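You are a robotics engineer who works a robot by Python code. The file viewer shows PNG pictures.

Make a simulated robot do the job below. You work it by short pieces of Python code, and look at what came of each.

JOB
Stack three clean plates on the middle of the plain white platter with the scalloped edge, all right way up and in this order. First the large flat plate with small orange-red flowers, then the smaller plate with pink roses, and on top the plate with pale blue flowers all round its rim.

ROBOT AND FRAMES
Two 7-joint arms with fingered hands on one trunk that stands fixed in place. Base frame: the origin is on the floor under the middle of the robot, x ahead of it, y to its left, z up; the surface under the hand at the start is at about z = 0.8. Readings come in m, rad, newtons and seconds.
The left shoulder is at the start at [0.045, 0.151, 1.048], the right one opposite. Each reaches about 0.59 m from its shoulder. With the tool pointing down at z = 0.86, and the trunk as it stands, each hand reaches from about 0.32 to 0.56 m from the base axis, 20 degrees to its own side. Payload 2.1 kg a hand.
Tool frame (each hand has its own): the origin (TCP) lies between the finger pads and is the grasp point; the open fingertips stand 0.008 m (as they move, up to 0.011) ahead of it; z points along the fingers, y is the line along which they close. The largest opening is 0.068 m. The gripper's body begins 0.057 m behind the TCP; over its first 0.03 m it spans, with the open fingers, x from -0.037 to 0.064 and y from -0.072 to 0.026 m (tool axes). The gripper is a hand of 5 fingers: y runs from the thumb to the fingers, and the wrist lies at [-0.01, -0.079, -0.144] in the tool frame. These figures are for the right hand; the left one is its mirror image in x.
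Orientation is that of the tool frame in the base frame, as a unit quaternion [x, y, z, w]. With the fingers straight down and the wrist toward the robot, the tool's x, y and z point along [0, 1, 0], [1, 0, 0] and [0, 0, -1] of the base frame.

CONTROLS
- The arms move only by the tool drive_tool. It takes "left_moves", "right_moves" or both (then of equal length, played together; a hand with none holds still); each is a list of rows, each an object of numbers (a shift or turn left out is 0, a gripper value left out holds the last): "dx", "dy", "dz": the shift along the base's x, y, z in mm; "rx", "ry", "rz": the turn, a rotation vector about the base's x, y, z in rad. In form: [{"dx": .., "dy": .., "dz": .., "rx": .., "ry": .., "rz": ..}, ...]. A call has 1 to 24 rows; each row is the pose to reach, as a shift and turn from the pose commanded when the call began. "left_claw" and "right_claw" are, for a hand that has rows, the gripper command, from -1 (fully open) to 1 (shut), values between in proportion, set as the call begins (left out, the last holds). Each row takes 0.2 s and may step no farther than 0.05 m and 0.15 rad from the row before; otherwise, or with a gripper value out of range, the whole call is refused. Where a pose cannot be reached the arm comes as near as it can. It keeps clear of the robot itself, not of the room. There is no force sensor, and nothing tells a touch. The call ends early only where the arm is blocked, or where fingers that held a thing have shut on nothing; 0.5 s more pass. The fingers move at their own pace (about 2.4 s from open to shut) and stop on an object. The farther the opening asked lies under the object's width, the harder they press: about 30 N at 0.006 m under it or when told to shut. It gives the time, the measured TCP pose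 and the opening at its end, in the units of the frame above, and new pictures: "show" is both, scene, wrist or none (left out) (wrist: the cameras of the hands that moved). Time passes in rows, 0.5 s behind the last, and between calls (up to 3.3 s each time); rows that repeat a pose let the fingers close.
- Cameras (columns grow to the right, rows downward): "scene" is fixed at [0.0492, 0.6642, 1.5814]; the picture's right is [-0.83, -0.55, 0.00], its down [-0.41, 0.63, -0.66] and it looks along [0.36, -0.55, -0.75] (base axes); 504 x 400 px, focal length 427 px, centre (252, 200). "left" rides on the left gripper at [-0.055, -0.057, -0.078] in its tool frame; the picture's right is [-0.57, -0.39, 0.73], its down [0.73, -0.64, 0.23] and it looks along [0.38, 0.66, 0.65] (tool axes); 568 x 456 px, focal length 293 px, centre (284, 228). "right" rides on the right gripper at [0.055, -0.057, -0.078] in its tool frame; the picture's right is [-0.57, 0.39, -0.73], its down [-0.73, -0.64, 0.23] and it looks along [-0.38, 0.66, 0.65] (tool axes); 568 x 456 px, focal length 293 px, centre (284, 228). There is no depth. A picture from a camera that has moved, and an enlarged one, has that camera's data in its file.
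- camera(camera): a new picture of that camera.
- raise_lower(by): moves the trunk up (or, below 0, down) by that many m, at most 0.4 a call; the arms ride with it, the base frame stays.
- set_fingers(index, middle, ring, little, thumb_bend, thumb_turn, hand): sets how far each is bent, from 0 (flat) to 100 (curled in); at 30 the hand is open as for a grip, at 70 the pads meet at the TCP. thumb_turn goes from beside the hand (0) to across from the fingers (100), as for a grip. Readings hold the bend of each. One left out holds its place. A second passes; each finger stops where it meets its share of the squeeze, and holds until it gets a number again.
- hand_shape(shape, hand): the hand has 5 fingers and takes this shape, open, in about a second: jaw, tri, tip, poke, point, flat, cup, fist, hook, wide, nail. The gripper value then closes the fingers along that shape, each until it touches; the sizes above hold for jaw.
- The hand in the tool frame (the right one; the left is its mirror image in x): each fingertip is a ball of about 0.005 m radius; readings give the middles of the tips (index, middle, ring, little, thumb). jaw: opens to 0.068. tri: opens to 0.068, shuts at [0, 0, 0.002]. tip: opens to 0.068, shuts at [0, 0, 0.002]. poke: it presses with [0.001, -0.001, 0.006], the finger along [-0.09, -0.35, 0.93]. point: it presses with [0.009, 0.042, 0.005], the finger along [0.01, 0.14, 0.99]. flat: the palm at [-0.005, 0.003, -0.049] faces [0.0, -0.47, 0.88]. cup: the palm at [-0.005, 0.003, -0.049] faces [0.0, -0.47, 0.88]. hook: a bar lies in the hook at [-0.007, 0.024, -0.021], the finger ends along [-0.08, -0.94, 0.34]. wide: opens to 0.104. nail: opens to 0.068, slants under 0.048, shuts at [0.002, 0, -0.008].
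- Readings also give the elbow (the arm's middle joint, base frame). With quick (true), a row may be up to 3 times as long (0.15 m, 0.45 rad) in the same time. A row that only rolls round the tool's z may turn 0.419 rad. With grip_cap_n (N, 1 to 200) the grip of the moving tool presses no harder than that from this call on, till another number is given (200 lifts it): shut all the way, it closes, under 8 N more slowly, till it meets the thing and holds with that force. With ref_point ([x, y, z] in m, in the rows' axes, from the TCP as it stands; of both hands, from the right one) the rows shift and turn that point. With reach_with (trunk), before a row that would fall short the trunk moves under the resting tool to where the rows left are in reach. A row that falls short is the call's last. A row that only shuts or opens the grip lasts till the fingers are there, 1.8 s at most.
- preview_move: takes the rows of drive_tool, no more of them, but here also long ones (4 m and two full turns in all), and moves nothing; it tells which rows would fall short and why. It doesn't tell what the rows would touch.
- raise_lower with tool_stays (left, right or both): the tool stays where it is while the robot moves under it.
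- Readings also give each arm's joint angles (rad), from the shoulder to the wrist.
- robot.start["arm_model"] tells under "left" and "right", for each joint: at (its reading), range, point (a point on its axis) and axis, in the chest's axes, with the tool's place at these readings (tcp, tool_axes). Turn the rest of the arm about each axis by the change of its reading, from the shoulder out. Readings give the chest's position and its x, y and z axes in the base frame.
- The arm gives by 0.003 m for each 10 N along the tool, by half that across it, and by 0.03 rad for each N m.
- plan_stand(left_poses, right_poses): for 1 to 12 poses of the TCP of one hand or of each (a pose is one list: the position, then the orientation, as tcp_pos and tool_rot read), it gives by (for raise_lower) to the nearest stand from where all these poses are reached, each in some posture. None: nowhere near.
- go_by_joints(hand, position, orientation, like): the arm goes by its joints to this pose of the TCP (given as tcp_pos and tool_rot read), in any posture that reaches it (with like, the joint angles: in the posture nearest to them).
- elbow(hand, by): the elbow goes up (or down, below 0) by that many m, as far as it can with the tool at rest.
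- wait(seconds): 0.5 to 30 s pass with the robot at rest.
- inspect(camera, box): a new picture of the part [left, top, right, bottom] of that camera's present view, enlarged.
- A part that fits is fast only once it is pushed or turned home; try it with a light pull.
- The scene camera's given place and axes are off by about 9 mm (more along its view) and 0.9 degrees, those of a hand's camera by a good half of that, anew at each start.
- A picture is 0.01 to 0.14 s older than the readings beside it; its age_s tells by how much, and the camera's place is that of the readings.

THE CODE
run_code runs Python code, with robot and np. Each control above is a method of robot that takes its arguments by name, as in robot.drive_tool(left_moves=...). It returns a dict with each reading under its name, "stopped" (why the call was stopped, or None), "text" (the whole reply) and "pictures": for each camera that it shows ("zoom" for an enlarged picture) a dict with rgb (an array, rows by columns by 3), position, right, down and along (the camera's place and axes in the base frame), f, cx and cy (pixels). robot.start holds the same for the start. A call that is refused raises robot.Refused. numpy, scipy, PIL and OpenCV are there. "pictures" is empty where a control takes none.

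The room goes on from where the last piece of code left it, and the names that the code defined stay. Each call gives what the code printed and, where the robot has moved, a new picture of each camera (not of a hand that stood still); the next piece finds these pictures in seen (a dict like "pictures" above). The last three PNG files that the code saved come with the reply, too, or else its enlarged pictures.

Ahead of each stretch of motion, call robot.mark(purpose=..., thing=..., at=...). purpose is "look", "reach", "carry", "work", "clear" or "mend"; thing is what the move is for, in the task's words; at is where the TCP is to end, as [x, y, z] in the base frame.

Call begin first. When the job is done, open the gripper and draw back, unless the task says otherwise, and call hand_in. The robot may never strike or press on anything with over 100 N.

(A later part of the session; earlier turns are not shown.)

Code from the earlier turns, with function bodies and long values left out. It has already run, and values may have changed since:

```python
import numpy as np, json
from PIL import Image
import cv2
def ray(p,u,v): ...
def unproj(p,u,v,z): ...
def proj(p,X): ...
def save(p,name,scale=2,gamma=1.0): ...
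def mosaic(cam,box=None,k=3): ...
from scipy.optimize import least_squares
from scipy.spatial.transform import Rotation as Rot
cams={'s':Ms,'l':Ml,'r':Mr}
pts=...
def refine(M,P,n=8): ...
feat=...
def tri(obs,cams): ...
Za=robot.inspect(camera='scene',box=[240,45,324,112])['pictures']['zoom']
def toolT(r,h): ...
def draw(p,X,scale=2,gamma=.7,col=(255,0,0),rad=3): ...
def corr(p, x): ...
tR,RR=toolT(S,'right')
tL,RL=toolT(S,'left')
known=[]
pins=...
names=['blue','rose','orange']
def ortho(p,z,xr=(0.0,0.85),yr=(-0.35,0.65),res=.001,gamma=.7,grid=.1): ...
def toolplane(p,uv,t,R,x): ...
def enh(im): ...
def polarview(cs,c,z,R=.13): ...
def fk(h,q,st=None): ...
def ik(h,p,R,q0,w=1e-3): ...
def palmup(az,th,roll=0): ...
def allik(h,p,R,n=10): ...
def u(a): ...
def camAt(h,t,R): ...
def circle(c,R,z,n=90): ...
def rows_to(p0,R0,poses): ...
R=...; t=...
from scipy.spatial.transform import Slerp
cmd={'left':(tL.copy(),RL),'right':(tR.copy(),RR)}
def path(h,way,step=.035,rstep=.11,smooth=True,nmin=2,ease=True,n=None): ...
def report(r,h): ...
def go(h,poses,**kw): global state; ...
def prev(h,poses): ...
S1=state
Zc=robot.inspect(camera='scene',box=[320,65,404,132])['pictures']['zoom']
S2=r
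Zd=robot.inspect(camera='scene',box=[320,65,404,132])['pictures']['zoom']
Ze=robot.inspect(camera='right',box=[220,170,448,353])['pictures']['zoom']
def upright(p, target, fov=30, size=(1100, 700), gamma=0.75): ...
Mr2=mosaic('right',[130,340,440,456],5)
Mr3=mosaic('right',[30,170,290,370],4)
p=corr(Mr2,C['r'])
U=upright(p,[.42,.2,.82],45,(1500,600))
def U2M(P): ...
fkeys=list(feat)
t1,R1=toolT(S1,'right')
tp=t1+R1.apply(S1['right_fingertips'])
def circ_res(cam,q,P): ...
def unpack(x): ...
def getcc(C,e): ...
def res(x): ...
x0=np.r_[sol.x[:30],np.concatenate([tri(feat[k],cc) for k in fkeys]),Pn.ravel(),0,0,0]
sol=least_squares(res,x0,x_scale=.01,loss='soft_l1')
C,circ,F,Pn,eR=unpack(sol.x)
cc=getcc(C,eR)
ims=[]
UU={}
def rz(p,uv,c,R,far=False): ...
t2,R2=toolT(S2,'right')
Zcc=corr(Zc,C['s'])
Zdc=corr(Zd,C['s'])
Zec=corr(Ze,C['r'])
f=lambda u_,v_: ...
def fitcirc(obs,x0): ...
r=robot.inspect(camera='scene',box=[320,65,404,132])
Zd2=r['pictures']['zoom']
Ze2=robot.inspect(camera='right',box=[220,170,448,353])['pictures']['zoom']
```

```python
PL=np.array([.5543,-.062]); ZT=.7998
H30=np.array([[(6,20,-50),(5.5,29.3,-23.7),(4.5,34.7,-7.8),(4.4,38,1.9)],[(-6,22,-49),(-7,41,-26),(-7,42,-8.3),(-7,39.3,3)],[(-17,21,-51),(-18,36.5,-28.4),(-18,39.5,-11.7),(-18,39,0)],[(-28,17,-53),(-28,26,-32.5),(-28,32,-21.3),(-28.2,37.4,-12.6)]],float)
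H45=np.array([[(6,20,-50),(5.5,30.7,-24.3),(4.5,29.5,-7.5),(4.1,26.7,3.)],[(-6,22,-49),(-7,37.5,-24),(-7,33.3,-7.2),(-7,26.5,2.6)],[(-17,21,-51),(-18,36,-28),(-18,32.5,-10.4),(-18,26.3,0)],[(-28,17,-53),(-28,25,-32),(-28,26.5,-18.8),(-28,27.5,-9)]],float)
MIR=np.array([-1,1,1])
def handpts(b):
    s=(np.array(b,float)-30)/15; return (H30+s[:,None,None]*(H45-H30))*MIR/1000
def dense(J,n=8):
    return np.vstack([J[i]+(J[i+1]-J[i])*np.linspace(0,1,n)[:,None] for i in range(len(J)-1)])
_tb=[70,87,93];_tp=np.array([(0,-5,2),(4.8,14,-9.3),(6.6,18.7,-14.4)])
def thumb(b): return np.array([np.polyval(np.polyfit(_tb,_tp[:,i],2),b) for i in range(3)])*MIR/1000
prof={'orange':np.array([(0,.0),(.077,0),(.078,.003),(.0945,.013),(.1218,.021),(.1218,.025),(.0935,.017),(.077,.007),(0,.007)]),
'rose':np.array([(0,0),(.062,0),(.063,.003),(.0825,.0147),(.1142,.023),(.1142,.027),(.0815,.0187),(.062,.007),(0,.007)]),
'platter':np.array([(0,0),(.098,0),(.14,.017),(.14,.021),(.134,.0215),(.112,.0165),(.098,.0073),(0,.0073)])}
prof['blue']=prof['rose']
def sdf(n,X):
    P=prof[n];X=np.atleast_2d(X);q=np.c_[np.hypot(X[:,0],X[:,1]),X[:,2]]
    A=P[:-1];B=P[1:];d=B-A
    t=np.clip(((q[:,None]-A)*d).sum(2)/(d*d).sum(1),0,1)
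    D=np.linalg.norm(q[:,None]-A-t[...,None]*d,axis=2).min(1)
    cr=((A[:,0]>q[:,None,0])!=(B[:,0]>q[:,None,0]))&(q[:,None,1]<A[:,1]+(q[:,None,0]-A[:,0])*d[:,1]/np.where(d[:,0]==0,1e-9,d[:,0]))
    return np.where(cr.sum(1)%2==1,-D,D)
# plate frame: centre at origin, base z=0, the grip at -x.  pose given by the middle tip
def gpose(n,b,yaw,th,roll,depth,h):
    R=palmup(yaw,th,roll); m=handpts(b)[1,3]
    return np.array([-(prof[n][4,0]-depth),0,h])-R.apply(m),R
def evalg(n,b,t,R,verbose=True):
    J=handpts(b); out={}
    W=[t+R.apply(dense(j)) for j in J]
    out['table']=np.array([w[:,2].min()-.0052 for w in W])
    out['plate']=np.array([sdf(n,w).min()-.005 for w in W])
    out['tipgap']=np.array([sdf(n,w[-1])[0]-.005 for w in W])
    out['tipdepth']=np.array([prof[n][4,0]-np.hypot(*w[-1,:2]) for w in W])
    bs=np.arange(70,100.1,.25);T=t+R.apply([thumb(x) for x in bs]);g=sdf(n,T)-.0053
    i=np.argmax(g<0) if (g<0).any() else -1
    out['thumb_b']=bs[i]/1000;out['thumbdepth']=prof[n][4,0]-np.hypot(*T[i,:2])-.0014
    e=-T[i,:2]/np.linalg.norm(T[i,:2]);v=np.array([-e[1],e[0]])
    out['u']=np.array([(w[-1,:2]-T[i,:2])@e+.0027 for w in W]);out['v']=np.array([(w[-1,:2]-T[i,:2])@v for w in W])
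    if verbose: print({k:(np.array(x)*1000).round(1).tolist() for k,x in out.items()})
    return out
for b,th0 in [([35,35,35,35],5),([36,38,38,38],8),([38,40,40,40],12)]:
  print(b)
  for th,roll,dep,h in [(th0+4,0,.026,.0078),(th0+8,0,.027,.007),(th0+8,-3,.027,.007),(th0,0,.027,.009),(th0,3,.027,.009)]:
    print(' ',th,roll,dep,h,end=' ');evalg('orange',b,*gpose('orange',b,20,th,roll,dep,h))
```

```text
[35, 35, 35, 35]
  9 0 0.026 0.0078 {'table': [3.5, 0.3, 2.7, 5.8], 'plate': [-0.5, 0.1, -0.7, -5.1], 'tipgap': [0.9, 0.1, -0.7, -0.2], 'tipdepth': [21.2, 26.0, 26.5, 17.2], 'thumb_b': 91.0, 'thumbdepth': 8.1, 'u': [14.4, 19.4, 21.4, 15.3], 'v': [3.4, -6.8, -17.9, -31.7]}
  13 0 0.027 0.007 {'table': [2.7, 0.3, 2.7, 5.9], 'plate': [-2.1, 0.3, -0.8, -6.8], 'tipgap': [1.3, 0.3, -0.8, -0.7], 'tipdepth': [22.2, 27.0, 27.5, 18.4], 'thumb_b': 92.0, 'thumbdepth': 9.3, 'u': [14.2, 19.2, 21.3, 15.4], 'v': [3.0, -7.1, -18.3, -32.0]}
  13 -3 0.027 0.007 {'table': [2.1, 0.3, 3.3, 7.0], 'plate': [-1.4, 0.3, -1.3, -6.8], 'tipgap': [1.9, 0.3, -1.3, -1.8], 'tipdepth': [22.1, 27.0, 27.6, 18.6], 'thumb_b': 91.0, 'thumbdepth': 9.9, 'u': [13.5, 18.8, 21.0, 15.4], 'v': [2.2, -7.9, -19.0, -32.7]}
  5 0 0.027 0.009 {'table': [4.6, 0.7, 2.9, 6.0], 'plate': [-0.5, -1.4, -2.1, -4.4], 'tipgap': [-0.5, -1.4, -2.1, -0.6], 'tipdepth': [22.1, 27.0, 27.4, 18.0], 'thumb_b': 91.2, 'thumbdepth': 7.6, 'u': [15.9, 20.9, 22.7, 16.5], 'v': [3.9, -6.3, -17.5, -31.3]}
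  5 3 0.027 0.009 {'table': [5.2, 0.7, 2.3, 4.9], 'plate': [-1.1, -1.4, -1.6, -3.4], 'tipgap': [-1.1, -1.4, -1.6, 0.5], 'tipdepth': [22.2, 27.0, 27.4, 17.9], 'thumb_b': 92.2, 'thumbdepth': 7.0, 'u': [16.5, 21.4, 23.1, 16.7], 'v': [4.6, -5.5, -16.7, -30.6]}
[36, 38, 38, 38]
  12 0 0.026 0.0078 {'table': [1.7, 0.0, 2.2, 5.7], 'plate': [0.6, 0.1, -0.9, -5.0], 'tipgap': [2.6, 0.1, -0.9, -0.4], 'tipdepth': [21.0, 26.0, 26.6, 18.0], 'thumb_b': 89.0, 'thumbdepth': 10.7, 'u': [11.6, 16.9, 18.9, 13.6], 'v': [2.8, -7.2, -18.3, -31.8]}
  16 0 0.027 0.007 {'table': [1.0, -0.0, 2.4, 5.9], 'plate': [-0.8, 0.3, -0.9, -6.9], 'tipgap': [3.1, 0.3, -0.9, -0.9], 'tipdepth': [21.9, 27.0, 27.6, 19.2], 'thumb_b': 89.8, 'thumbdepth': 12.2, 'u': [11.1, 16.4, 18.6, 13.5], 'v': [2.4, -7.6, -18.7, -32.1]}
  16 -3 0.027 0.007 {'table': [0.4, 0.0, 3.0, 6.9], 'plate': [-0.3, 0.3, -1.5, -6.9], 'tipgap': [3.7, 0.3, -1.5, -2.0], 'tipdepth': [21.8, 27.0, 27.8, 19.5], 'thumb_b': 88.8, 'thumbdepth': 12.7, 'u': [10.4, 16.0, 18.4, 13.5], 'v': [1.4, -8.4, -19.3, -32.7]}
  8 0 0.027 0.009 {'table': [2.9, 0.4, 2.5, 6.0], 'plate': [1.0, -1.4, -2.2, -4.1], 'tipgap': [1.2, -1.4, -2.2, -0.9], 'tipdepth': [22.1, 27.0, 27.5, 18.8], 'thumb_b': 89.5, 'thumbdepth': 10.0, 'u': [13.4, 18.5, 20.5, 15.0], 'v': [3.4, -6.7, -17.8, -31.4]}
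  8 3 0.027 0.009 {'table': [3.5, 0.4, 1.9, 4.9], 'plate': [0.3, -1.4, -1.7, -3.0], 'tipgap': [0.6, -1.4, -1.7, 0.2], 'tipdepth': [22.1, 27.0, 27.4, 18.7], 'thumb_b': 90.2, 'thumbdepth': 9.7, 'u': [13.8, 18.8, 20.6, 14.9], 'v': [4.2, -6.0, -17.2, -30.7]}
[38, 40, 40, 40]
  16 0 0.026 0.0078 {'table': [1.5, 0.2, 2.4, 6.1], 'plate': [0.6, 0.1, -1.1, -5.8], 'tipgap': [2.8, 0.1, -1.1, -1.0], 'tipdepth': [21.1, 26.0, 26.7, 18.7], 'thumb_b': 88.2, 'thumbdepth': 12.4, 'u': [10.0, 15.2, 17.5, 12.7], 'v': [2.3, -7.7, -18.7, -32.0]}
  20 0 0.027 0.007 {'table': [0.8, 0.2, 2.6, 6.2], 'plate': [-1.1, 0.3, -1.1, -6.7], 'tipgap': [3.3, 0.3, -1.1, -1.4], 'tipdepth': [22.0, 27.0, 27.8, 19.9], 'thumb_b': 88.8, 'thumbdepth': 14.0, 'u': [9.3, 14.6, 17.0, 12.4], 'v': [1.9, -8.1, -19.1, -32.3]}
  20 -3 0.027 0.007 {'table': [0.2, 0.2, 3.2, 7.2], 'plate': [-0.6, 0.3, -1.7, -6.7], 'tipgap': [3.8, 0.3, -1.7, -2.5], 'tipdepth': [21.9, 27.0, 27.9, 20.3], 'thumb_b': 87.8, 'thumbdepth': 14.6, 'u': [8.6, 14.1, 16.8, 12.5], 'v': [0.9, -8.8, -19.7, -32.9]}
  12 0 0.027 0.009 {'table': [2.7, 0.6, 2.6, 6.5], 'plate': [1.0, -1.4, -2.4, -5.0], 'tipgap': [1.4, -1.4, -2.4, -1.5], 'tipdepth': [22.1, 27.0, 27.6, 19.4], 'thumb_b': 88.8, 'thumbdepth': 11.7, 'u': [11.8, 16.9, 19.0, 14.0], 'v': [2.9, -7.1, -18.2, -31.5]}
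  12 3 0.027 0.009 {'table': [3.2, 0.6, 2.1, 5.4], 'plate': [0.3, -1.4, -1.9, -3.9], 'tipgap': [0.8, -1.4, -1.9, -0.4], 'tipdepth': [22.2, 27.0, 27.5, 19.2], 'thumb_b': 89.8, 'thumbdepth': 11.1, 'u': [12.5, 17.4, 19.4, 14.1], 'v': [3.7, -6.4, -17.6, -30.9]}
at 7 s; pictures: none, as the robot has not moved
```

```python
LITC=np.array([(-28,17,-53),(-28,6.5,-33),(-28,-5,-39),(-28,-3,-49)],float)
def handpts(b):
    s=(np.array(b,float)-30)/15; J=(H30+s[:,None,None]*(H45-H30))
    if b[3]>80: J[3]=LITC
    return J*MIR/1000
for yaw in (26,33):
 for b,L in [([34,35,33,100],[(9,0,.026,.0078),(5,2,.026,.009)]),([36,37,34,100],[(11,0,.026,.0078),(7,2,.026,.009)]),([37,38,36,100],[(13,2,.026,.0078),(9,4,.026,.009)])]:
  print(yaw,b)
  for th,roll,dep,h in L:
    print(' ',th,roll,dep,h,end=' ');evalg('orange',b,*gpose('orange',b,yaw,th,roll,dep,h))
```

```text
26 [34, 35, 33, 100]
  9 0 0.026 0.0078 {'table': [2.8, 0.3, 1.6, 29.2], 'plate': [-0.5, 0.1, 0.2, 9.8], 'tipgap': [1.9, 0.1, 0.2, 25.6], 'tipdepth': [20.0, 26.0, 27.4, -11.2], 'thumb_b': 91.0, 'thumbdepth': 7.5, 'u': [13.9, 20.0, 22.7, -9.4], 'v': [4.3, -5.2, -16.3, -45.6]}
  5 2 0.026 0.009 {'table': [4.3, 0.7, 1.6, 25.9], 'plate': [-0.3, -0.9, -0.3, 8.4], 'tipgap': [0.4, -0.9, -0.3, 24.3], 'tipdepth': [20.0, 26.0, 27.4, -14.2], 'thumb_b': 91.5, 'thumbdepth': 6.1, 'u': [15.3, 21.3, 23.8, -10.6], 'v': [5.5, -4.2, -15.2, -46.9]}
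26 [36, 37, 34, 100]
  11 0 0.026 0.0078 {'table': [2.5, 0.1, 0.9, 29.3], 'plate': [0.3, 0.1, 0.9, 9.2], 'tipgap': [2.1, 0.1, 0.9, 25.0], 'tipdepth': [20.1, 26.0, 27.3, -9.9], 'thumb_b': 89.5, 'thumbdepth': 9.4, 'u': [12.1, 18.1, 20.7, -9.8], 'v': [3.9, -5.7, -16.9, -45.6]}
  7 2 0.026 0.009 {'table': [4.1, 0.5, 0.9, 26.1], 'plate': [0.5, -0.9, 0.4, 7.7], 'tipgap': [0.6, -0.9, 0.4, 23.7], 'tipdepth': [20.2, 26.0, 27.3, -12.9], 'thumb_b': 90.2, 'thumbdepth': 7.8, 'u': [13.8, 19.6, 22.1, -11.0], 'v': [5.1, -4.6, -15.7, -46.8]}
26 [37, 38, 36, 100]
  13 2 0.026 0.0078 {'table': [2.8, 0.2, 1.3, 29.5], 'plate': [-0.1, 0.1, 0.4, 8.7], 'tipgap': [1.8, 0.1, 0.4, 24.5], 'tipdepth': [20.3, 26.0, 27.3, -8.5], 'thumb_b': 89.8, 'thumbdepth': 9.9, 'u': [11.7, 17.5, 20.2, -8.8], 'v': [4.2, -5.5, -16.6, -45.7]}
  9 4 0.026 0.009 {'table': [4.4, 0.6, 1.1, 26.3], 'plate': [0.1, -0.9, -0.1, 7.2], 'tipgap': [0.2, -0.9, -0.1, 23.0], 'tipdepth': [20.3, 26.0, 27.3, -11.4], 'thumb_b': 90.5, 'thumbdepth': 8.3, 'u': [13.4, 19.1, 21.5, -9.9], 'v': [5.3, -4.4, -15.5, -47.0]}
33 [34, 35, 33, 100]
  9 0 0.026 0.0078 {'table': [2.8, 0.3, 1.6, 29.2], 'plate': [-0.6, 0.1, -0.5, 8.7], 'tipgap': [2.2, 0.1, -0.5, 24.5], 'tipdepth': [18.9, 26.0, 28.8, -7.6], 'thumb_b': 90.8, 'thumbdepth': 7.2, 'u': [13.1, 20.2, 24.0, -4.8], 'v': [5.4, -3.5, -14.3, -46.7]}
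  5 2 0.026 0.009 {'table': [4.3, 0.7, 1.6, 25.9], 'plate': [-0.4, -0.9, -1.0, 6.9], 'tipgap': [0.7, -0.9, -1.0, 22.7], 'tipdepth': [18.9, 26.0, 28.8, -10.4], 'thumb_b': 91.2, 'thumbdepth': 6.0, 'u': [14.4, 21.4, 25.0, -6.0], 'v': [6.7, -2.3, -13.0, -48.1]}
33 [36, 37, 34, 100]
  11 0 0.026 0.0078 {'table': [2.5, 0.1, 0.9, 29.3], 'plate': [0.2, 0.1, 0.2, 8.2], 'tipgap': [2.4, 0.1, 0.2, 24.0], 'tipdepth': [19.0, 26.0, 28.7, -6.3], 'thumb_b': 89.5, 'thumbdepth': 8.8, 'u': [11.7, 18.6, 22.4, -5.0], 'v': [4.8, -4.1, -14.9, -46.6]}
  7 2 0.026 0.009 {'table': [4.1, 0.5, 0.9, 26.1], 'plate': [0.5, -0.9, -0.3, 6.4], 'tipgap': [0.9, -0.9, -0.3, 22.2], 'tipdepth': [19.1, 26.0, 28.7, -9.1], 'thumb_b': 90.0, 'thumbdepth': 7.6, 'u': [13.0, 19.8, 23.4, -6.3], 'v': [6.1, -2.9, -13.6, -48.0]}
33 [37, 38, 36, 100]
  13 2 0.026 0.0078 {'table': [2.8, 0.2, 1.3, 29.5], 'plate': [-0.2, 0.1, -0.3, 7.8], 'tipgap': [2.1, 0.1, -0.3, 23.7], 'tipdepth': [19.2, 26.0, 28.7, -4.8], 'thumb_b': 89.5, 'thumbdepth': 9.6, 'u': [11.0, 17.8, 21.6, -4.1], 'v': [5.0, -4.0, -14.7, -46.8]}
  9 4 0.026 0.009 {'table': [4.4, 0.6, 1.1, 26.3], 'plate': [0.1, -0.9, -0.8, 6.0], 'tipgap': [0.6, -0.9, -0.8, 21.7], 'tipdepth': [19.2, 26.0, 28.7, -7.6], 'thumb_b': 90.2, 'thumbdepth': 8.2, 'u': [12.5, 19.2, 22.8, -5.2], 'v': [6.3, -2.8, -13.5, -48.1]}
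at 7 s; pictures: none, as the robot has not moved
```

```python
def world(n,c,z0,rho,pose):
    Rz=Rot.from_euler('z',rho,degrees=True); return np.r_[c[:2],z0]+Rz.apply(pose[0]),Rz*pose[1]
B=[36,37,35,100]; rho=-52
pre=world('orange',circ['orange'],ZT,rho,gpose('orange',B,30,11,1,-.016,.020))
print(pre[0])
robot.mark(purpose='reach',thing='large flat plate with small orange-red flowers',at=pre[0].tolist())
r=robot.set_fingers(hand='left',index=36,middle=37,ring=35,little=100,thumb_bend=55,thumb_turn=100)
state=r;S3=r;report(r,'left');report(r,'right')
Zf=robot.inspect(camera='scene',box=[220,175,304,242])['pictures']['zoom'];save(Zf,'a.png',2,.7)
via=(pre[0]+[-.005,.005,.07],palmup(rho+30,20,1))
ps=path('left',[via,pre],step=.03,rstep=.11);print(len(ps));prev('left',ps)
```

```text
[0.1754 0.4539 0.8532]
t 8.8 stopped None tcp [0.2741 0.2901 1.0352] err mm [-1.   0.9  1.8] rot err [0. 0. 0.]
 q [0.33, 1.414, 0.609, 2.143, 1.545, -1.794, 0.492] elbow [0.0705, 0.3685, 1.0345] chest [0.0282, -0.0007, 1.0491]
 bend [36.0, 37.0, 34.0, 91.0, 55.0, 100.0] w 0.0363 tips [[-3.8, 33.4, 2.9], [7.2, 32.6, 3.0], [17.6, 35.6, 0.5], [20.7, -11.8, -32.9], [-0.3, -17.3, 2.5]]
t 8.8 stopped None tcp [ 0.3886 -0.2642  0.879 ] err mm [-1.4 -4.2 -1. ] rot err [-0.002  0.006 -0.001]
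 q [0.843, 1.484, -1.061, 1.682, -0.815, 0.585, -1.127] elbow [0.0838, -0.3686, 1.0259] chest [0.0282, -0.0007, 1.0491]
 bend [44.0, 45.0, 45.0, 46.0, 100.0, 35.0] w 0.0158 tips [[4.1, 26.7, 3.2], [-6.9, 26.8, 2.2], [-17.8, 26.3, -0.1], [-27.7, 27.3, -8.9], [17.7, 24.8, -25.0]]
24
every row is in reach
left fingertips at the last pose, as now bent (base frame): [[0.173, 0.459, 0.821], [0.169, 0.448, 0.821], [0.162, 0.44, 0.82], [0.139, 0.446, 0.873], [0.179, 0.451, 0.872]]
at 9 s; pictures: scene, right, left, a.png
```

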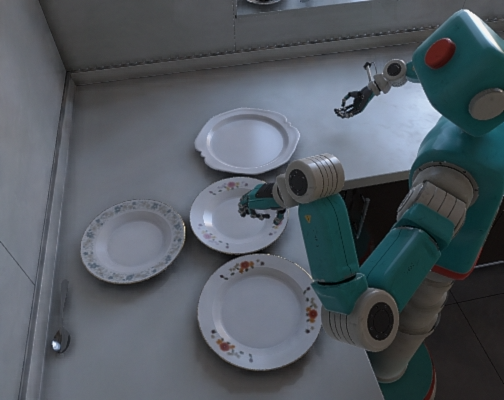

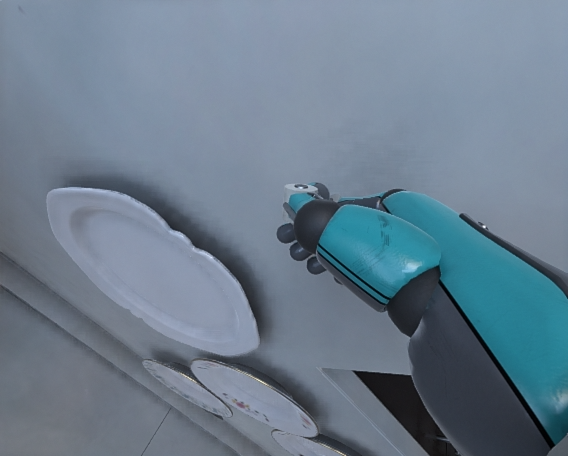

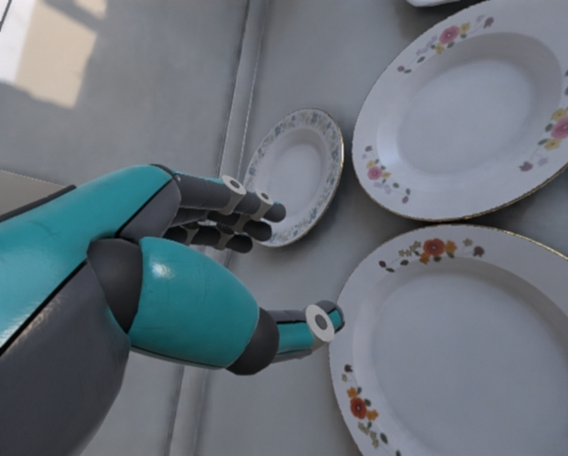

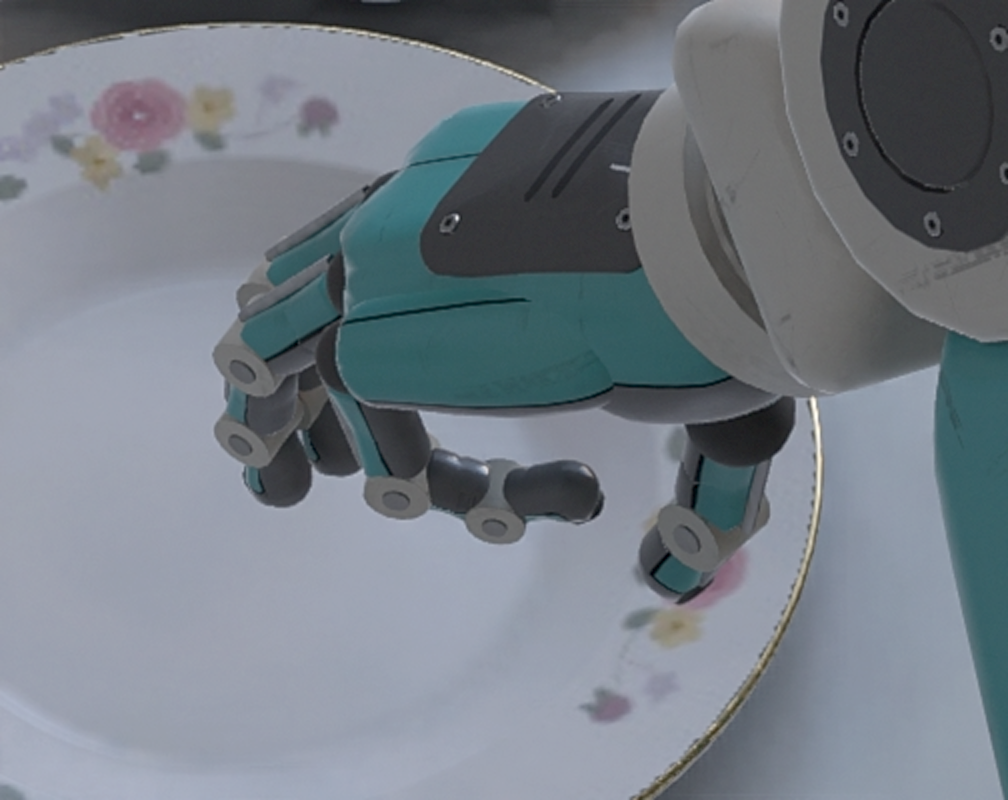

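```python
Zd2=robot.inspect(camera='scene',box=[320,65,404,132])['pictures']['zoom']
Ze2=robot.inspect(camera='right',box=[240,160,468,343])['pictures']['zoom']
Image.fromarray(np.hstack([cv2.resize(enh(Z['rgb'][130:350,70:270]),None,fx=4,fy=4,interpolation=cv2.INTER_CUBIC) for Z in (Zd,Zd2)])).save('b.png')
save(Ze2,'c.png',2,.7)
```

```text
at 9 s; pictures: b.png, c.png
```

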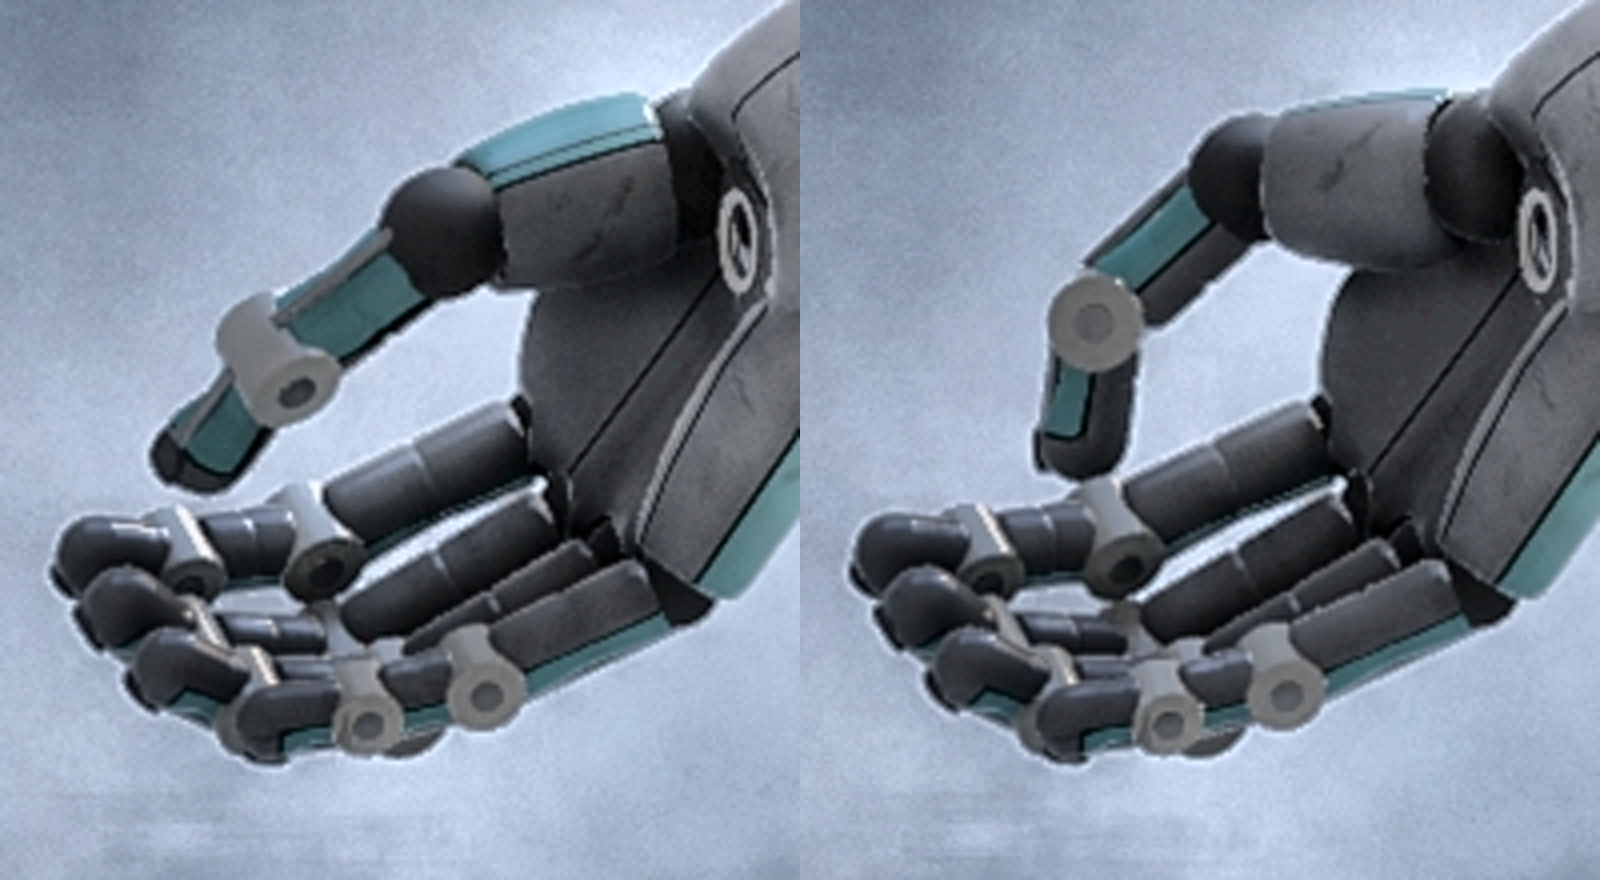

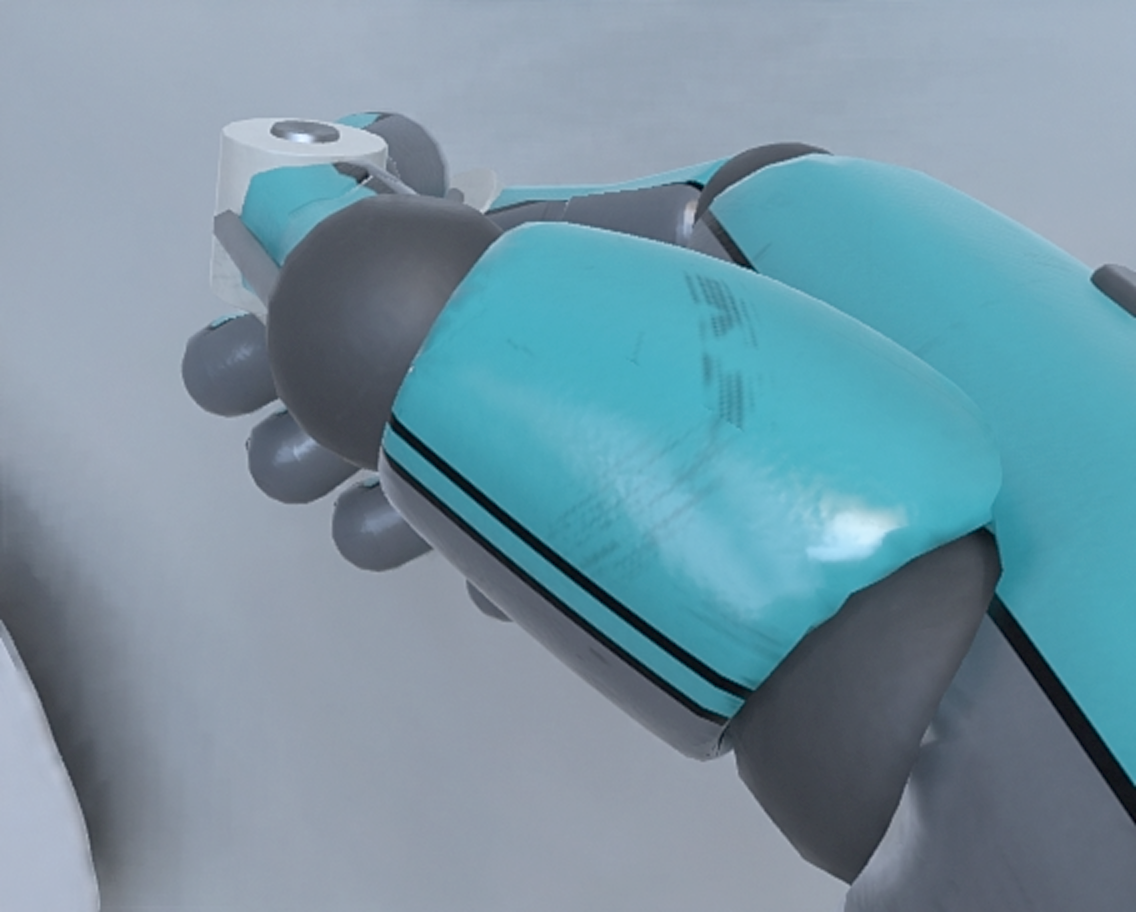

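```python
robot.mark(purpose='reach',thing='large flat plate with small orange-red flowers',at=pre[0].tolist())
r=go('left',ps);report(r,'right')
def zoomat(cam,X,k=6,w=None):
    base=robot.camera(camera=cam)['pictures'][cam]; c=cam[0]
    H,W=base['rgb'].shape[:2]
    u_,v_=proj(corr(base,C[c]),X)[0]; w,h=int(W/k),int(H/k)
    l=int(np.clip(u_-w/2,0,W-w));t=int(np.clip(v_-h/2,0,H-h))
    z=robot.inspect(camera=cam,box=[l,t,l+w,t+h])['pictures']['zoom']
    return corr(z,C[c]+(np.r_[0,0,0,eR] if c=='r' else 0))
t,R=toolT(state,'left');tips=t+R.apply(state['left_fingertips'])
Zs=zoomat('scene',tips[1],5)
Image.fromarray(draw(Zs,np.vstack([tips,circle(circ['orange'],.1216,.8241,120)]))).save('a.png')
Ml2=corr(mosaic('left',None,2),C['l'])
Image.fromarray(draw(Ml2,np.vstack([tips,F['or2'],circle(circ['orange'],.1216,.8241,180)]),1)).save('b.png')
```

```text
Traceback (most recent call last):
  File "code24", line 3, in <module>
    r=go('left',ps);report(r,'right')
  File "code14", line 25, in go
    r=robot.drive_tool(**{h+'_moves':rows_to(*cmd[h],poses)},**kw)
Refused: row 6 steps farther than a row can; nothing moved
at 9 s; pictures: scene
```

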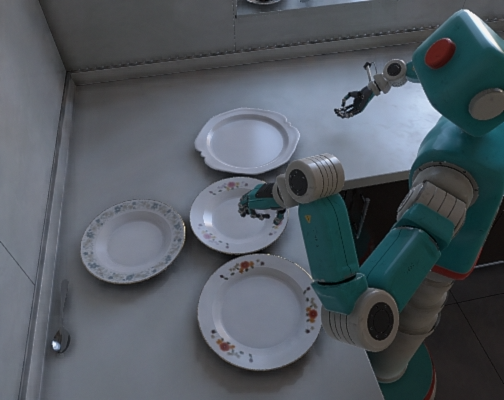

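```python
def check(h,ps,verbose=False):
    p0,R0=cmd[h];mx=[0,0]
    s=-1 if h=='left' else 1
    for p_,R_ in ps:
        mx=np.maximum(mx,[np.linalg.norm(p_-p0),(R_*R0.inv()).magnitude()]);p0,R0=p_,R_
        if verbose: print(p_.round(3),'cam',(p_+R_.apply([s*.055,-.057,-.078])).round(3),'wrist',(p_+R_.apply([-s*.01,-.079,-.144])).round(3),'tip z',(p_+R_.apply(state[h+'_fingertips']))[:,2].min().round(3))
    print('max step',mx)
n=24;k=np.arange(n)+.5
v=np.minimum(1,np.minimum(k/2.,(n-k)/4.)+.1);sr=np.cumsum(v)/v.sum()
sm=lambda x:x*x*(3-2*x)
p0,R0=cmd['left'];rv=(pre[1]*R0.inv()).as_rotvec();print(np.linalg.norm(rv))
ps=[]
for i in range(n):
    s=(i+1)/n;p_=p0+(pre[0]-p0)*np.array([sm(min(1,s/.85)),sm(min(1,s/.85)),sm(s**1.5)])
    ps.append((p_,Rot.from_rotvec(rv*sr[i])*R0))
check('left',ps,True);prev('left',ps)
```

```text
2.831609997896387
[0.274 0.29  1.033] cam [0.22  0.236 1.113] wrist [0.196 0.302 1.177] tip z 1.03
[0.272 0.294 1.033] cam [0.224 0.24  1.117] wrist [0.195 0.308 1.177] tip z 1.029
[0.269 0.299 1.032] cam [0.227 0.248 1.122] wrist [0.192 0.318 1.176] tip z 1.026
[0.265 0.306 1.031] cam [0.229 0.259 1.125] wrist [0.188 0.329 1.174] tip z 1.023
[0.26  0.314 1.029] cam [0.23  0.272 1.127] wrist [0.182 0.341 1.171] tip z 1.018
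[0.254 0.324 1.026] cam [0.23  0.287 1.128] wrist [0.176 0.355 1.167] tip z 1.012
[0.248 0.334 1.021] cam [0.228 0.304 1.127] wrist [0.168 0.369 1.161] tip z 1.005
[0.241 0.345 1.016] cam [0.226 0.322 1.124] wrist [0.16  0.384 1.154] tip z 0.997
[0.234 0.357 1.009] cam [0.222 0.341 1.119] wrist [0.151 0.399 1.145] tip z 0.987
[0.227 0.369 1.001] cam [0.218 0.362 1.112] wrist [0.141 0.413 1.135] tip z 0.977
[0.219 0.381 0.992] cam [0.213 0.382 1.103] wrist [0.132 0.428 1.123] tip z 0.965
[0.212 0.393 0.982] cam [0.207 0.403 1.092] wrist [0.122 0.442 1.11 ] tip z 0.952
[0.205 0.405 0.97 ] cam [0.2   0.423 1.08 ] wrist [0.112 0.454 1.096] tip z 0.939
[0.199 0.415 0.958] cam [0.193 0.442 1.066] wrist [0.102 0.466 1.081] tip z 0.924
[0.193 0.425 0.945] cam [0.185 0.46  1.05 ] wrist [0.093 0.476 1.065] tip z 0.91
[0.187 0.434 0.931] cam [0.178 0.477 1.034] wrist [0.084 0.485 1.049] tip z 0.895
[0.183 0.442 0.918] cam [0.17  0.492 1.016] wrist [0.076 0.491 1.033] tip z 0.88
[0.179 0.448 0.904] cam [0.163 0.504 0.998] wrist [0.07  0.496 1.017] tip z 0.866
[0.177 0.452 0.891] cam [0.156 0.514 0.981] wrist [0.064 0.498 1.002] tip z 0.853
[0.176 0.454 0.879] cam [0.149 0.521 0.964] wrist [0.06  0.498 0.988] tip z 0.842
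[0.175 0.454 0.869] cam [0.144 0.525 0.948] wrist [0.057 0.495 0.976] tip z 0.832
[0.175 0.454 0.861] cam [0.139 0.527 0.936] wrist [0.056 0.493 0.966] tip z 0.824
[0.175 0.454 0.855] cam [0.136 0.528 0.928] wrist [0.055 0.491 0.96 ] tip z 0.82
[0.175 0.454 0.853] cam [0.135 0.529 0.925] wrist [0.054 0.491 0.958] tip z 0.818
max step [0.0177 0.1311]
every row is in reach
left fingertips at the last pose, as now bent (base frame): [[0.173, 0.459, 0.821], [0.169, 0.448, 0.821], [0.162, 0.44, 0.82], [0.139, 0.446, 0.873], [0.179, 0.451, 0.872]]
at 9 s; pictures: scene
```

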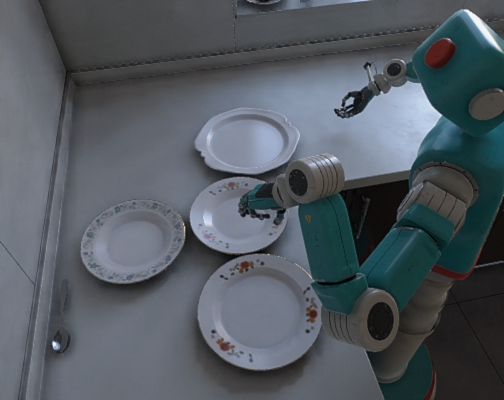

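```python
g=gpose('orange',B,30,7.5,2,.027,.0095)
a=world('orange',circ['orange'],ZT,rho,g);b=world('orange',circ['orange'],ZT+.07,rho,g);c=world('orange',PL,ZT+.07,-42,g);d=world('orange',PL,ZT+.01,-42,g)
ok=prev('left',ps[1::2]+[a,b,c,d])
def zoomat(cam,X,k=6):
    base=robot.camera(camera=cam)['pictures'][cam]; c=cam[0]
    H,W=base['rgb'].shape[:2]
    u_,v_=proj(corr(base,C[c]),X)[0]; w,h=int(W/k),int(H/k)
    l=int(np.clip(u_-w/2,0,W-w));t=int(np.clip(v_-h/2,0,H-h))
    z=robot.inspect(camera=cam,box=[l,t,l+w,t+h])['pictures']['zoom']
    return corr(z,C[c]+(np.r_[0,0,0,eR] if c=='r' else 0))
if ok:
    robot.mark(purpose='reach',thing='large flat plate with small orange-red flowers',at=pre[0].tolist())
    r=go('left',ps);report(r,'right')
    t,R=toolT(state,'left');tips=t+R.apply(state['left_fingertips'])
    Zs=zoomat('scene',tips[1],5)
    Image.fromarray(draw(Zs,np.vstack([tips,circle(circ['orange'],.1216,.8241,120)]))).save('a.png')
    Ml2=corr(mosaic('left',None,2),C['l'])
    Image.fromarray(draw(Ml2,np.vstack([tips,F['or2'],circle(circ['orange'],.1216,.8241,180)]),1)).save('b.png')
```

```text
left hand would fall short: row 15, 16 (row 15: joint 2, 7 at its end (1 is at the shoulder); short by 0.022 m and 0.0 rad; another posture of the arm reaches the last pose; with reach_with the robot looks for a place from which the rows are in reach)
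left fingertips at the last pose, as now bent (base frame): [[0.485, 0.011, 0.821], [0.483, 0.001, 0.821], [0.478, -0.009, 0.819], [0.451, -0.007, 0.871], [0.49, 0.005, 0.872]]
at 9 s; pictures: scene
```

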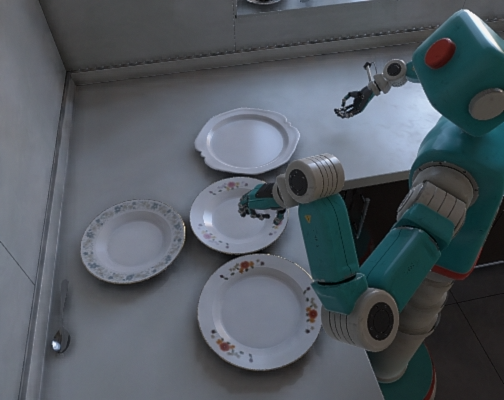

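```python
hi=(pre[0]+[-.004,.004,.05],pre[1])
qh,e=ik('left',*hi,np.array([.9,1.9,-1.5,1.7,-.9,.7,-1.2]));print(qh,e,fk('left',qh)[2][3])
q0=np.array(state['left_joint angles'])
for s in np.linspace(0,1,11):
    p_,R_,J=fk('left',q0+(qh-q0)*s);print(p_.round(3),'cam',(p_+R_.apply([-.055,-.057,-.078])).round(3),'wrist',J[5].round(3),'elbow',J[3].round(3))
q=qh
way=[hi,pre,a,b,c,d]
for i in range(len(way)-1):
    sl=Slerp([0,1],Rot.concatenate([way[i][1],way[i+1][1]]))
    for s in np.linspace(0,1,13 if i==3 else 3)[1:]:
        q,e=ik('left',way[i][0]*(1-s)+way[i+1][0]*s,sl(s),q);print(i,q.round(2),round(e,4),fk('left',q)[2][3].round(2))
```

```text
[ 1.3722  2.2058 -1.7198  1.4321 -0.5189  1.0602 -1.5828] 1.0507581749553635e-05 [-0.0614  0.3385  1.0778]
[0.273 0.286 1.033] cam [0.216 0.231 1.111] wrist [0.19  0.295 1.18 ] elbow [0.068 0.366 1.033]
[0.323 0.311 1.048] cam [0.248 0.246 1.1  ] wrist [0.212 0.297 1.175] elbow [0.069 0.366 1.048]
[0.36  0.345 1.068] cam [0.275 0.275 1.086] wrist [0.228 0.305 1.166] elbow [0.065 0.366 1.062]
[0.383 0.382 1.093] cam [0.294 0.318 1.075] wrist [0.239 0.32  1.155] elbow [0.058 0.366 1.074]
[0.392 0.413 1.116] cam [0.301 0.369 1.07 ] wrist [0.241 0.342 1.142] elbow [0.047 0.365 1.084]
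[0.389 0.436 1.129] cam [0.295 0.422 1.072] wrist [0.234 0.37  1.127] elbow [0.034 0.363 1.091]
[0.377 0.452 1.124] cam [0.278 0.469 1.076] wrist [0.216 0.402 1.111] elbow [0.017 0.361 1.095]
[0.354 0.463 1.094] cam [0.253 0.504 1.074] wrist [0.187 0.434 1.092] elbow [-0.001  0.358  1.096]
[0.315 0.471 1.041] cam [0.221 0.527 1.059] wrist [0.149 0.463 1.07 ] elbow [-0.021  0.353  1.094]
[0.254 0.472 0.973] cam [0.181 0.538 1.025] wrist [0.101 0.485 1.044] elbow [-0.041  0.347  1.088]
[0.171 0.458 0.903] cam [0.131 0.533 0.975] wrist [0.048 0.496 1.012] elbow [-0.061  0.339  1.078]
0 [ 1.43  2.17 -1.83  1.42 -0.51  1.   -1.64] 0.0 [-0.06  0.34  1.07]
0 [ 1.5   2.13 -1.96  1.39 -0.49  0.95 -1.7 ] 0.0 [-0.05  0.35  1.06]
1 [ 1.52  2.14 -1.99  1.5  -0.48  0.85 -1.69] 0.0 [-0.06  0.34  1.05]
1 [ 1.54  2.15 -2.02  1.6  -0.48  0.75 -1.68] 0.0 [-0.06  0.34  1.05]
2 [ 1.43  2.21 -1.84  1.66 -0.51  0.81 -1.58] 0.0 [-0.06  0.34  1.07]
2 [ 1.35  2.26 -1.67  1.7  -0.52  0.87 -1.48] 0.0 [-0.07  0.33  1.09]
3 [ 1.26  2.27 -1.62  1.92 -0.57  0.67 -1.35] 0.0 [-0.07  0.33  1.1 ]
3 [ 1.12  2.24 -1.52  2.11 -0.61  0.46 -1.19] 0.0 [-0.05  0.33  1.11]
3 [ 0.85  2.2  -1.32  2.25 -0.64  0.22 -1.03] 0.0 [-0.02  0.34  1.13]
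3 [ 0.45  2.19 -0.99  2.36 -0.54 -0.03 -0.96] 0.0 [0.02 0.34 1.16]
3 [ 0.08  2.24 -0.62  2.42 -0.36 -0.25 -0.94] 0.0 [0.07 0.33 1.17]
3 [-0.22  2.35 -0.29  2.43 -0.2  -0.41 -0.89] 0.0 [0.11 0.31 1.18]
3 [-0.42  2.5  -0.03  2.39 -0.05 -0.5  -0.8 ] 0.0 [0.15 0.28 1.19]
3 [-0.58  2.54  0.24  2.3   0.28 -0.57 -1.02] 0.0 [0.18 0.27 1.17]
3 [-0.77  2.54  0.54  2.18  0.58 -0.68 -1.29] 0.0 [0.2  0.26 1.15]
3 [-1.04  2.54  0.9   2.01  0.76 -0.85 -1.56] 0.0 [0.22 0.26 1.11]
3 [-1.12  2.54  1.03  1.92  0.84 -0.82 -1.7 ] 0.0266 [0.23 0.25 1.1 ]
3 [-1.12  2.54  1.06  1.87  0.89 -0.74 -1.77] 0.0617 [0.23 0.25 1.1 ]
4 [-1.12  2.54  0.97  1.88  0.81 -0.67 -1.69] 0.0721 [0.23 0.26 1.1 ]
4 [-1.12  2.54  0.88  1.89  0.73 -0.61 -1.61] 0.0847 [0.23 0.26 1.1 ]
at 9 s; pictures: none, as the robot has not moved
```

```python
def bez(P,s):
    P=[np.array(x,float) for x in P]
    while len(P)>1: P=[P[i]*(1-s)+P[i+1]*s for i in range(len(P)-1)]
    return P[0]
for rho_,q_seed in [(-52,[.3,1.7,-1,1.5,-.4,.5,-1.5]),(-45,[.9,1.9,-1.5,1.7,-.9,.7,-1.2]),(-60,[.9,1.9,-1.5,1.7,-.9,.7,-1.2])]:
  a=world('orange',circ['orange'],ZT,rho_,g);b=world('orange',circ['orange'],ZT+.07,rho_,g)
  q,e=ik('left',*a,np.array(q_seed));print('rho',rho_,q.round(2),e,fk('left',q)[2][3].round(2))
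  q,e=ik('left',*b,q)
  sl=Slerp([0,1],Rot.concatenate([b[1],c[1]]))
  for s in np.linspace(0,1,11):
    q,e=ik('left',bez([b[0],[.44,.36,b[0][2]],c[0]],s),sl(s),q);print(q.round(2),round(e,4),fk('left',q)[2][3].round(2))
```

```text
rho -52 [ 1.    2.04 -1.86  1.6   0.14  0.7  -2.14] 2.0999096204889534e-05 [-0.02  0.35  1.09]
[ 0.82  2.25 -1.58  1.71  0.09  0.79 -1.95] 0.0 [-0.03  0.33  1.14]
[ 0.71  2.18 -1.39  1.77  0.08  0.64 -1.83] 0.0 [-0.01  0.34  1.14]
[ 0.56  2.12 -1.18  1.83  0.05  0.48 -1.69] 0.0 [0.01 0.35 1.14]
[ 0.33  2.08 -0.9   1.89  0.04  0.32 -1.56] 0.0 [0.04 0.35 1.14]
[ 0.04  2.09 -0.57  1.94  0.08  0.16 -1.46] 0.0 [0.07 0.34 1.14]
[-0.25  2.16 -0.26  1.97  0.16 -0.   -1.38] 0.0 [0.11 0.33 1.15]
[-0.47  2.29  0.    1.99  0.24 -0.15 -1.29] 0.0 [0.14 0.31 1.15]
[-0.63  2.47  0.2   1.97  0.34 -0.28 -1.19] 0.0 [0.18 0.28 1.16]
[-0.82  2.54  0.51  1.91  0.72 -0.47 -1.49] 0.0 [0.21 0.26 1.14]
[-1.12  2.54  0.98  1.82  0.87 -0.77 -1.76] 0.0092 [0.23 0.25 1.1 ]
[-1.12  2.54  1.06  1.87  0.89 -0.74 -1.77] 0.0617 [0.23 0.25 1.1 ]
rho -45 [ 1.56  2.26 -2.03  1.76 -0.6   0.62 -1.53] 1.232104717149322e-05 [-0.08  0.33  1.05]
[ 1.36  2.37 -1.7   1.87 -0.6   0.74 -1.35] 0.0 [-0.09  0.32  1.09]
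[ 1.25  2.23 -1.59  1.92 -0.64  0.58 -1.18] 0.0 [-0.06  0.34  1.1 ]
[ 1.06  2.1  -1.42  1.96 -0.72  0.43 -0.97] 0.0 [-0.03  0.35  1.1 ]
[ 0.72  2.01 -1.1   1.99 -0.87  0.28 -0.68] 0.0 [0.01 0.36 1.11]
[ 0.62  1.85 -0.87  2.01 -1.54  0.36  0.02] 0.0 [0.04 0.36 1.09]
[ 0.7   1.6  -0.76  2.03 -1.9   0.64  0.34] 0.0 [0.07 0.37 1.05]
[ 0.83  1.33 -0.76  2.02 -2.11  0.91  0.48] 0.0 [0.1  0.36 1.01]
[ 0.95  1.07 -0.82  1.99 -2.28  1.11  0.58] 0.0 [0.15 0.33 0.98]
[ 1.05  0.81 -0.9   1.91 -2.43  1.25  0.67] 0.0 [0.19 0.29 0.96]
[ 1.14  0.55 -0.99  1.78 -2.56  1.35  0.75] 0.0 [0.22 0.24 0.96]
[ 1.21  0.27 -1.07  1.56 -2.66  1.38  0.82] 0.0 [0.24 0.19 0.96]
rho -60 [ 1.52  2.01 -2.02  1.39 -0.39  0.92 -1.83] 2.0294322464342496e-05 [-0.03  0.36  1.05]
[ 1.34  2.13 -1.65  1.51 -0.49  1.04 -1.6 ] 0.0 [-0.05  0.35  1.08]
[ 1.28  2.04 -1.56  1.6  -0.55  0.89 -1.43] 0.0 [-0.03  0.35  1.08]
[ 1.21  1.96 -1.45  1.68 -0.65  0.74 -1.23] 0.0 [-0.01  0.36  1.08]
[ 1.11  1.86 -1.32  1.76 -0.85  0.62 -0.93] 0.0 [0.02 0.36 1.07]
[ 1.08  1.73 -1.2   1.84 -1.21  0.57 -0.51] 0.0 [0.04 0.37 1.06]
[ 1.12  1.58 -1.16  1.9  -1.61  0.63 -0.06] 0.0 [0.07 0.37 1.04]
[ 1.16  1.39 -1.14  1.94 -1.93  0.76  0.29] 0.0 [0.1  0.36 1.03]
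[ 1.2   1.16 -1.14  1.95 -2.16  0.93  0.55] 0.0 [0.14 0.34 1.01]
[ 1.25  0.91 -1.17  1.9  -2.33  1.09  0.73] 0.0 [0.19 0.31 0.99]
[ 1.3   0.63 -1.21  1.78 -2.45  1.22  0.86] 0.0 [0.22 0.26 0.99]
[ 1.35  0.33 -1.26  1.56 -2.55  1.3   0.96] 0.0 [0.25 0.2  0.99]
at 9 s; pictures: none, as the robot has not moved
```

```python
rho=-58
pre=world('orange',circ['orange'],ZT,rho,gpose('orange',B,30,11,1,-.016,.020))
hi=(pre[0]+[-.002,.002,.05],pre[1])
qh,e=ik('left',*hi,np.array([1.7,2.1,-1.9,1.3,-.7,1.2,-1.6]));print(qh,e,fk('left',qh)[2][3])
robot.mark(purpose='reach',thing='large flat plate with small orange-red flowers',at=pre[0].tolist())
r=robot.go_by_joints(hand='left',position=hi[0].tolist(),orientation=hi[1].as_quat().tolist(),like=qh.tolist())
state=r;cmd['left']=hi;report(r,'left');report(r,'right')
def carry(b,c,ctrl,n=8):
    sl=Slerp([0,1],Rot.concatenate([b[1],c[1]]))
    return [(bez([b[0],np.r_[ctrl,max(b[0][2],c[0][2])],c[0]],s),sl(s)) for s in np.linspace(0,1,n+1)]
a=world('orange',circ['orange'],ZT,rho,g);b=world('orange',circ['orange'],ZT+.07,rho,g)
ok=prev('left',[pre,a]+carry(b,c,[.44,.36])+[d])
if ok and not r['stopped'] and np.linalg.norm(toolT(r,'left')[0]-hi[0])<.008:
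    r=go('left',path('left',[pre],step=.018))
t,R=toolT(state,'left');tips=t+R.apply(state['left_fingertips'])
Zs=zoomat('scene',tips[1],5)
Image.fromarray(draw(Zs,np.vstack([tips,circle(circ['orange'],.1216,.8241,120)]))).save('a.png')
Ml2=corr(mosaic('left',None,2),C['l'])
Image.fromarray(draw(Ml2,np.vstack([tips,F['or2'],circle(circ['orange'],.1216,.8241,180)]),1)).save('b.png')
```

```text
[ 1.6391  2.0996 -1.7385  1.2613 -0.7359  1.2652 -1.5387] 1.8082169575728362e-06 [-0.0449  0.349   1.0476]
t 13.0 stopped None tcp [0.1862 0.4629 0.9029] err mm [ 0.5 -0.7 -0.3] rot err [-0.003  0.001  0.002]
 q [1.59, 2.122, -1.74, 1.311, -0.695, 1.223, -1.553] elbow [-0.0478, 0.3508, 1.0511] chest [0.0277, 0.0016, 1.0483]
 bend [36.0, 37.0, 35.0, 100.0, 55.0, 100.0] w 0.0365 tips [[-3.8, 33.4, 2.9], [7.2, 32.6, 3.0], [17.6, 35.6, 0.5], [23.4, -6.3, -44.2], [-0.3, -17.3, 2.5]]
t 13.0 stopped None tcp [ 0.3887 -0.2638  0.8795] err mm [-1.3 -3.8 -0.5] rot err [-0.003  0.004 -0.   ]
 q [0.85, 1.482, -1.063, 1.679, -0.82, 0.588, -1.121] elbow [0.0835, -0.3664, 1.025] chest [0.0277, 0.0016, 1.0483]
 bend [44.0, 45.0, 45.0, 46.0, 100.0, 37.0] w 0.0158 tips [[4.1, 26.7, 3.2], [-6.9, 26.8, 2.2], [-17.8, 26.3, -0.1], [-27.7, 27.3, -8.9], [17.7, 24.8, -25.0]]
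every row is in reach
left fingertips at the last pose, as now bent (base frame): [[0.486, 0.012, 0.82], [0.484, 0.001, 0.82], [0.479, -0.009, 0.818], [0.44, -0.007, 0.864], [0.491, 0.005, 0.871]]
t 14.2 stopped None tcp [0.1884 0.4621 0.8539] err mm [0.7 0.5 0.7] rot err [-0.001  0.003 -0.001]
 q [1.7, 2.065, -2.0, 1.253, -0.635, 1.107, -1.686] elbow [-0.0366, 0.354, 1.0369] chest [0.0278, 0.0016, 1.0483]
 bend [36.0, 37.0, 35.0, 100.0, 55.0, 100.0] w 0.0365 tips [[-3.8, 33.4, 2.9], [7.2, 32.6, 3.0], [17.6, 35.6, 0.5], [23.4, -6.3, -44.2], [-0.3, -17.3, 2.5]]
at 14 s; pictures: scene, right, left, a.png, b.png
```

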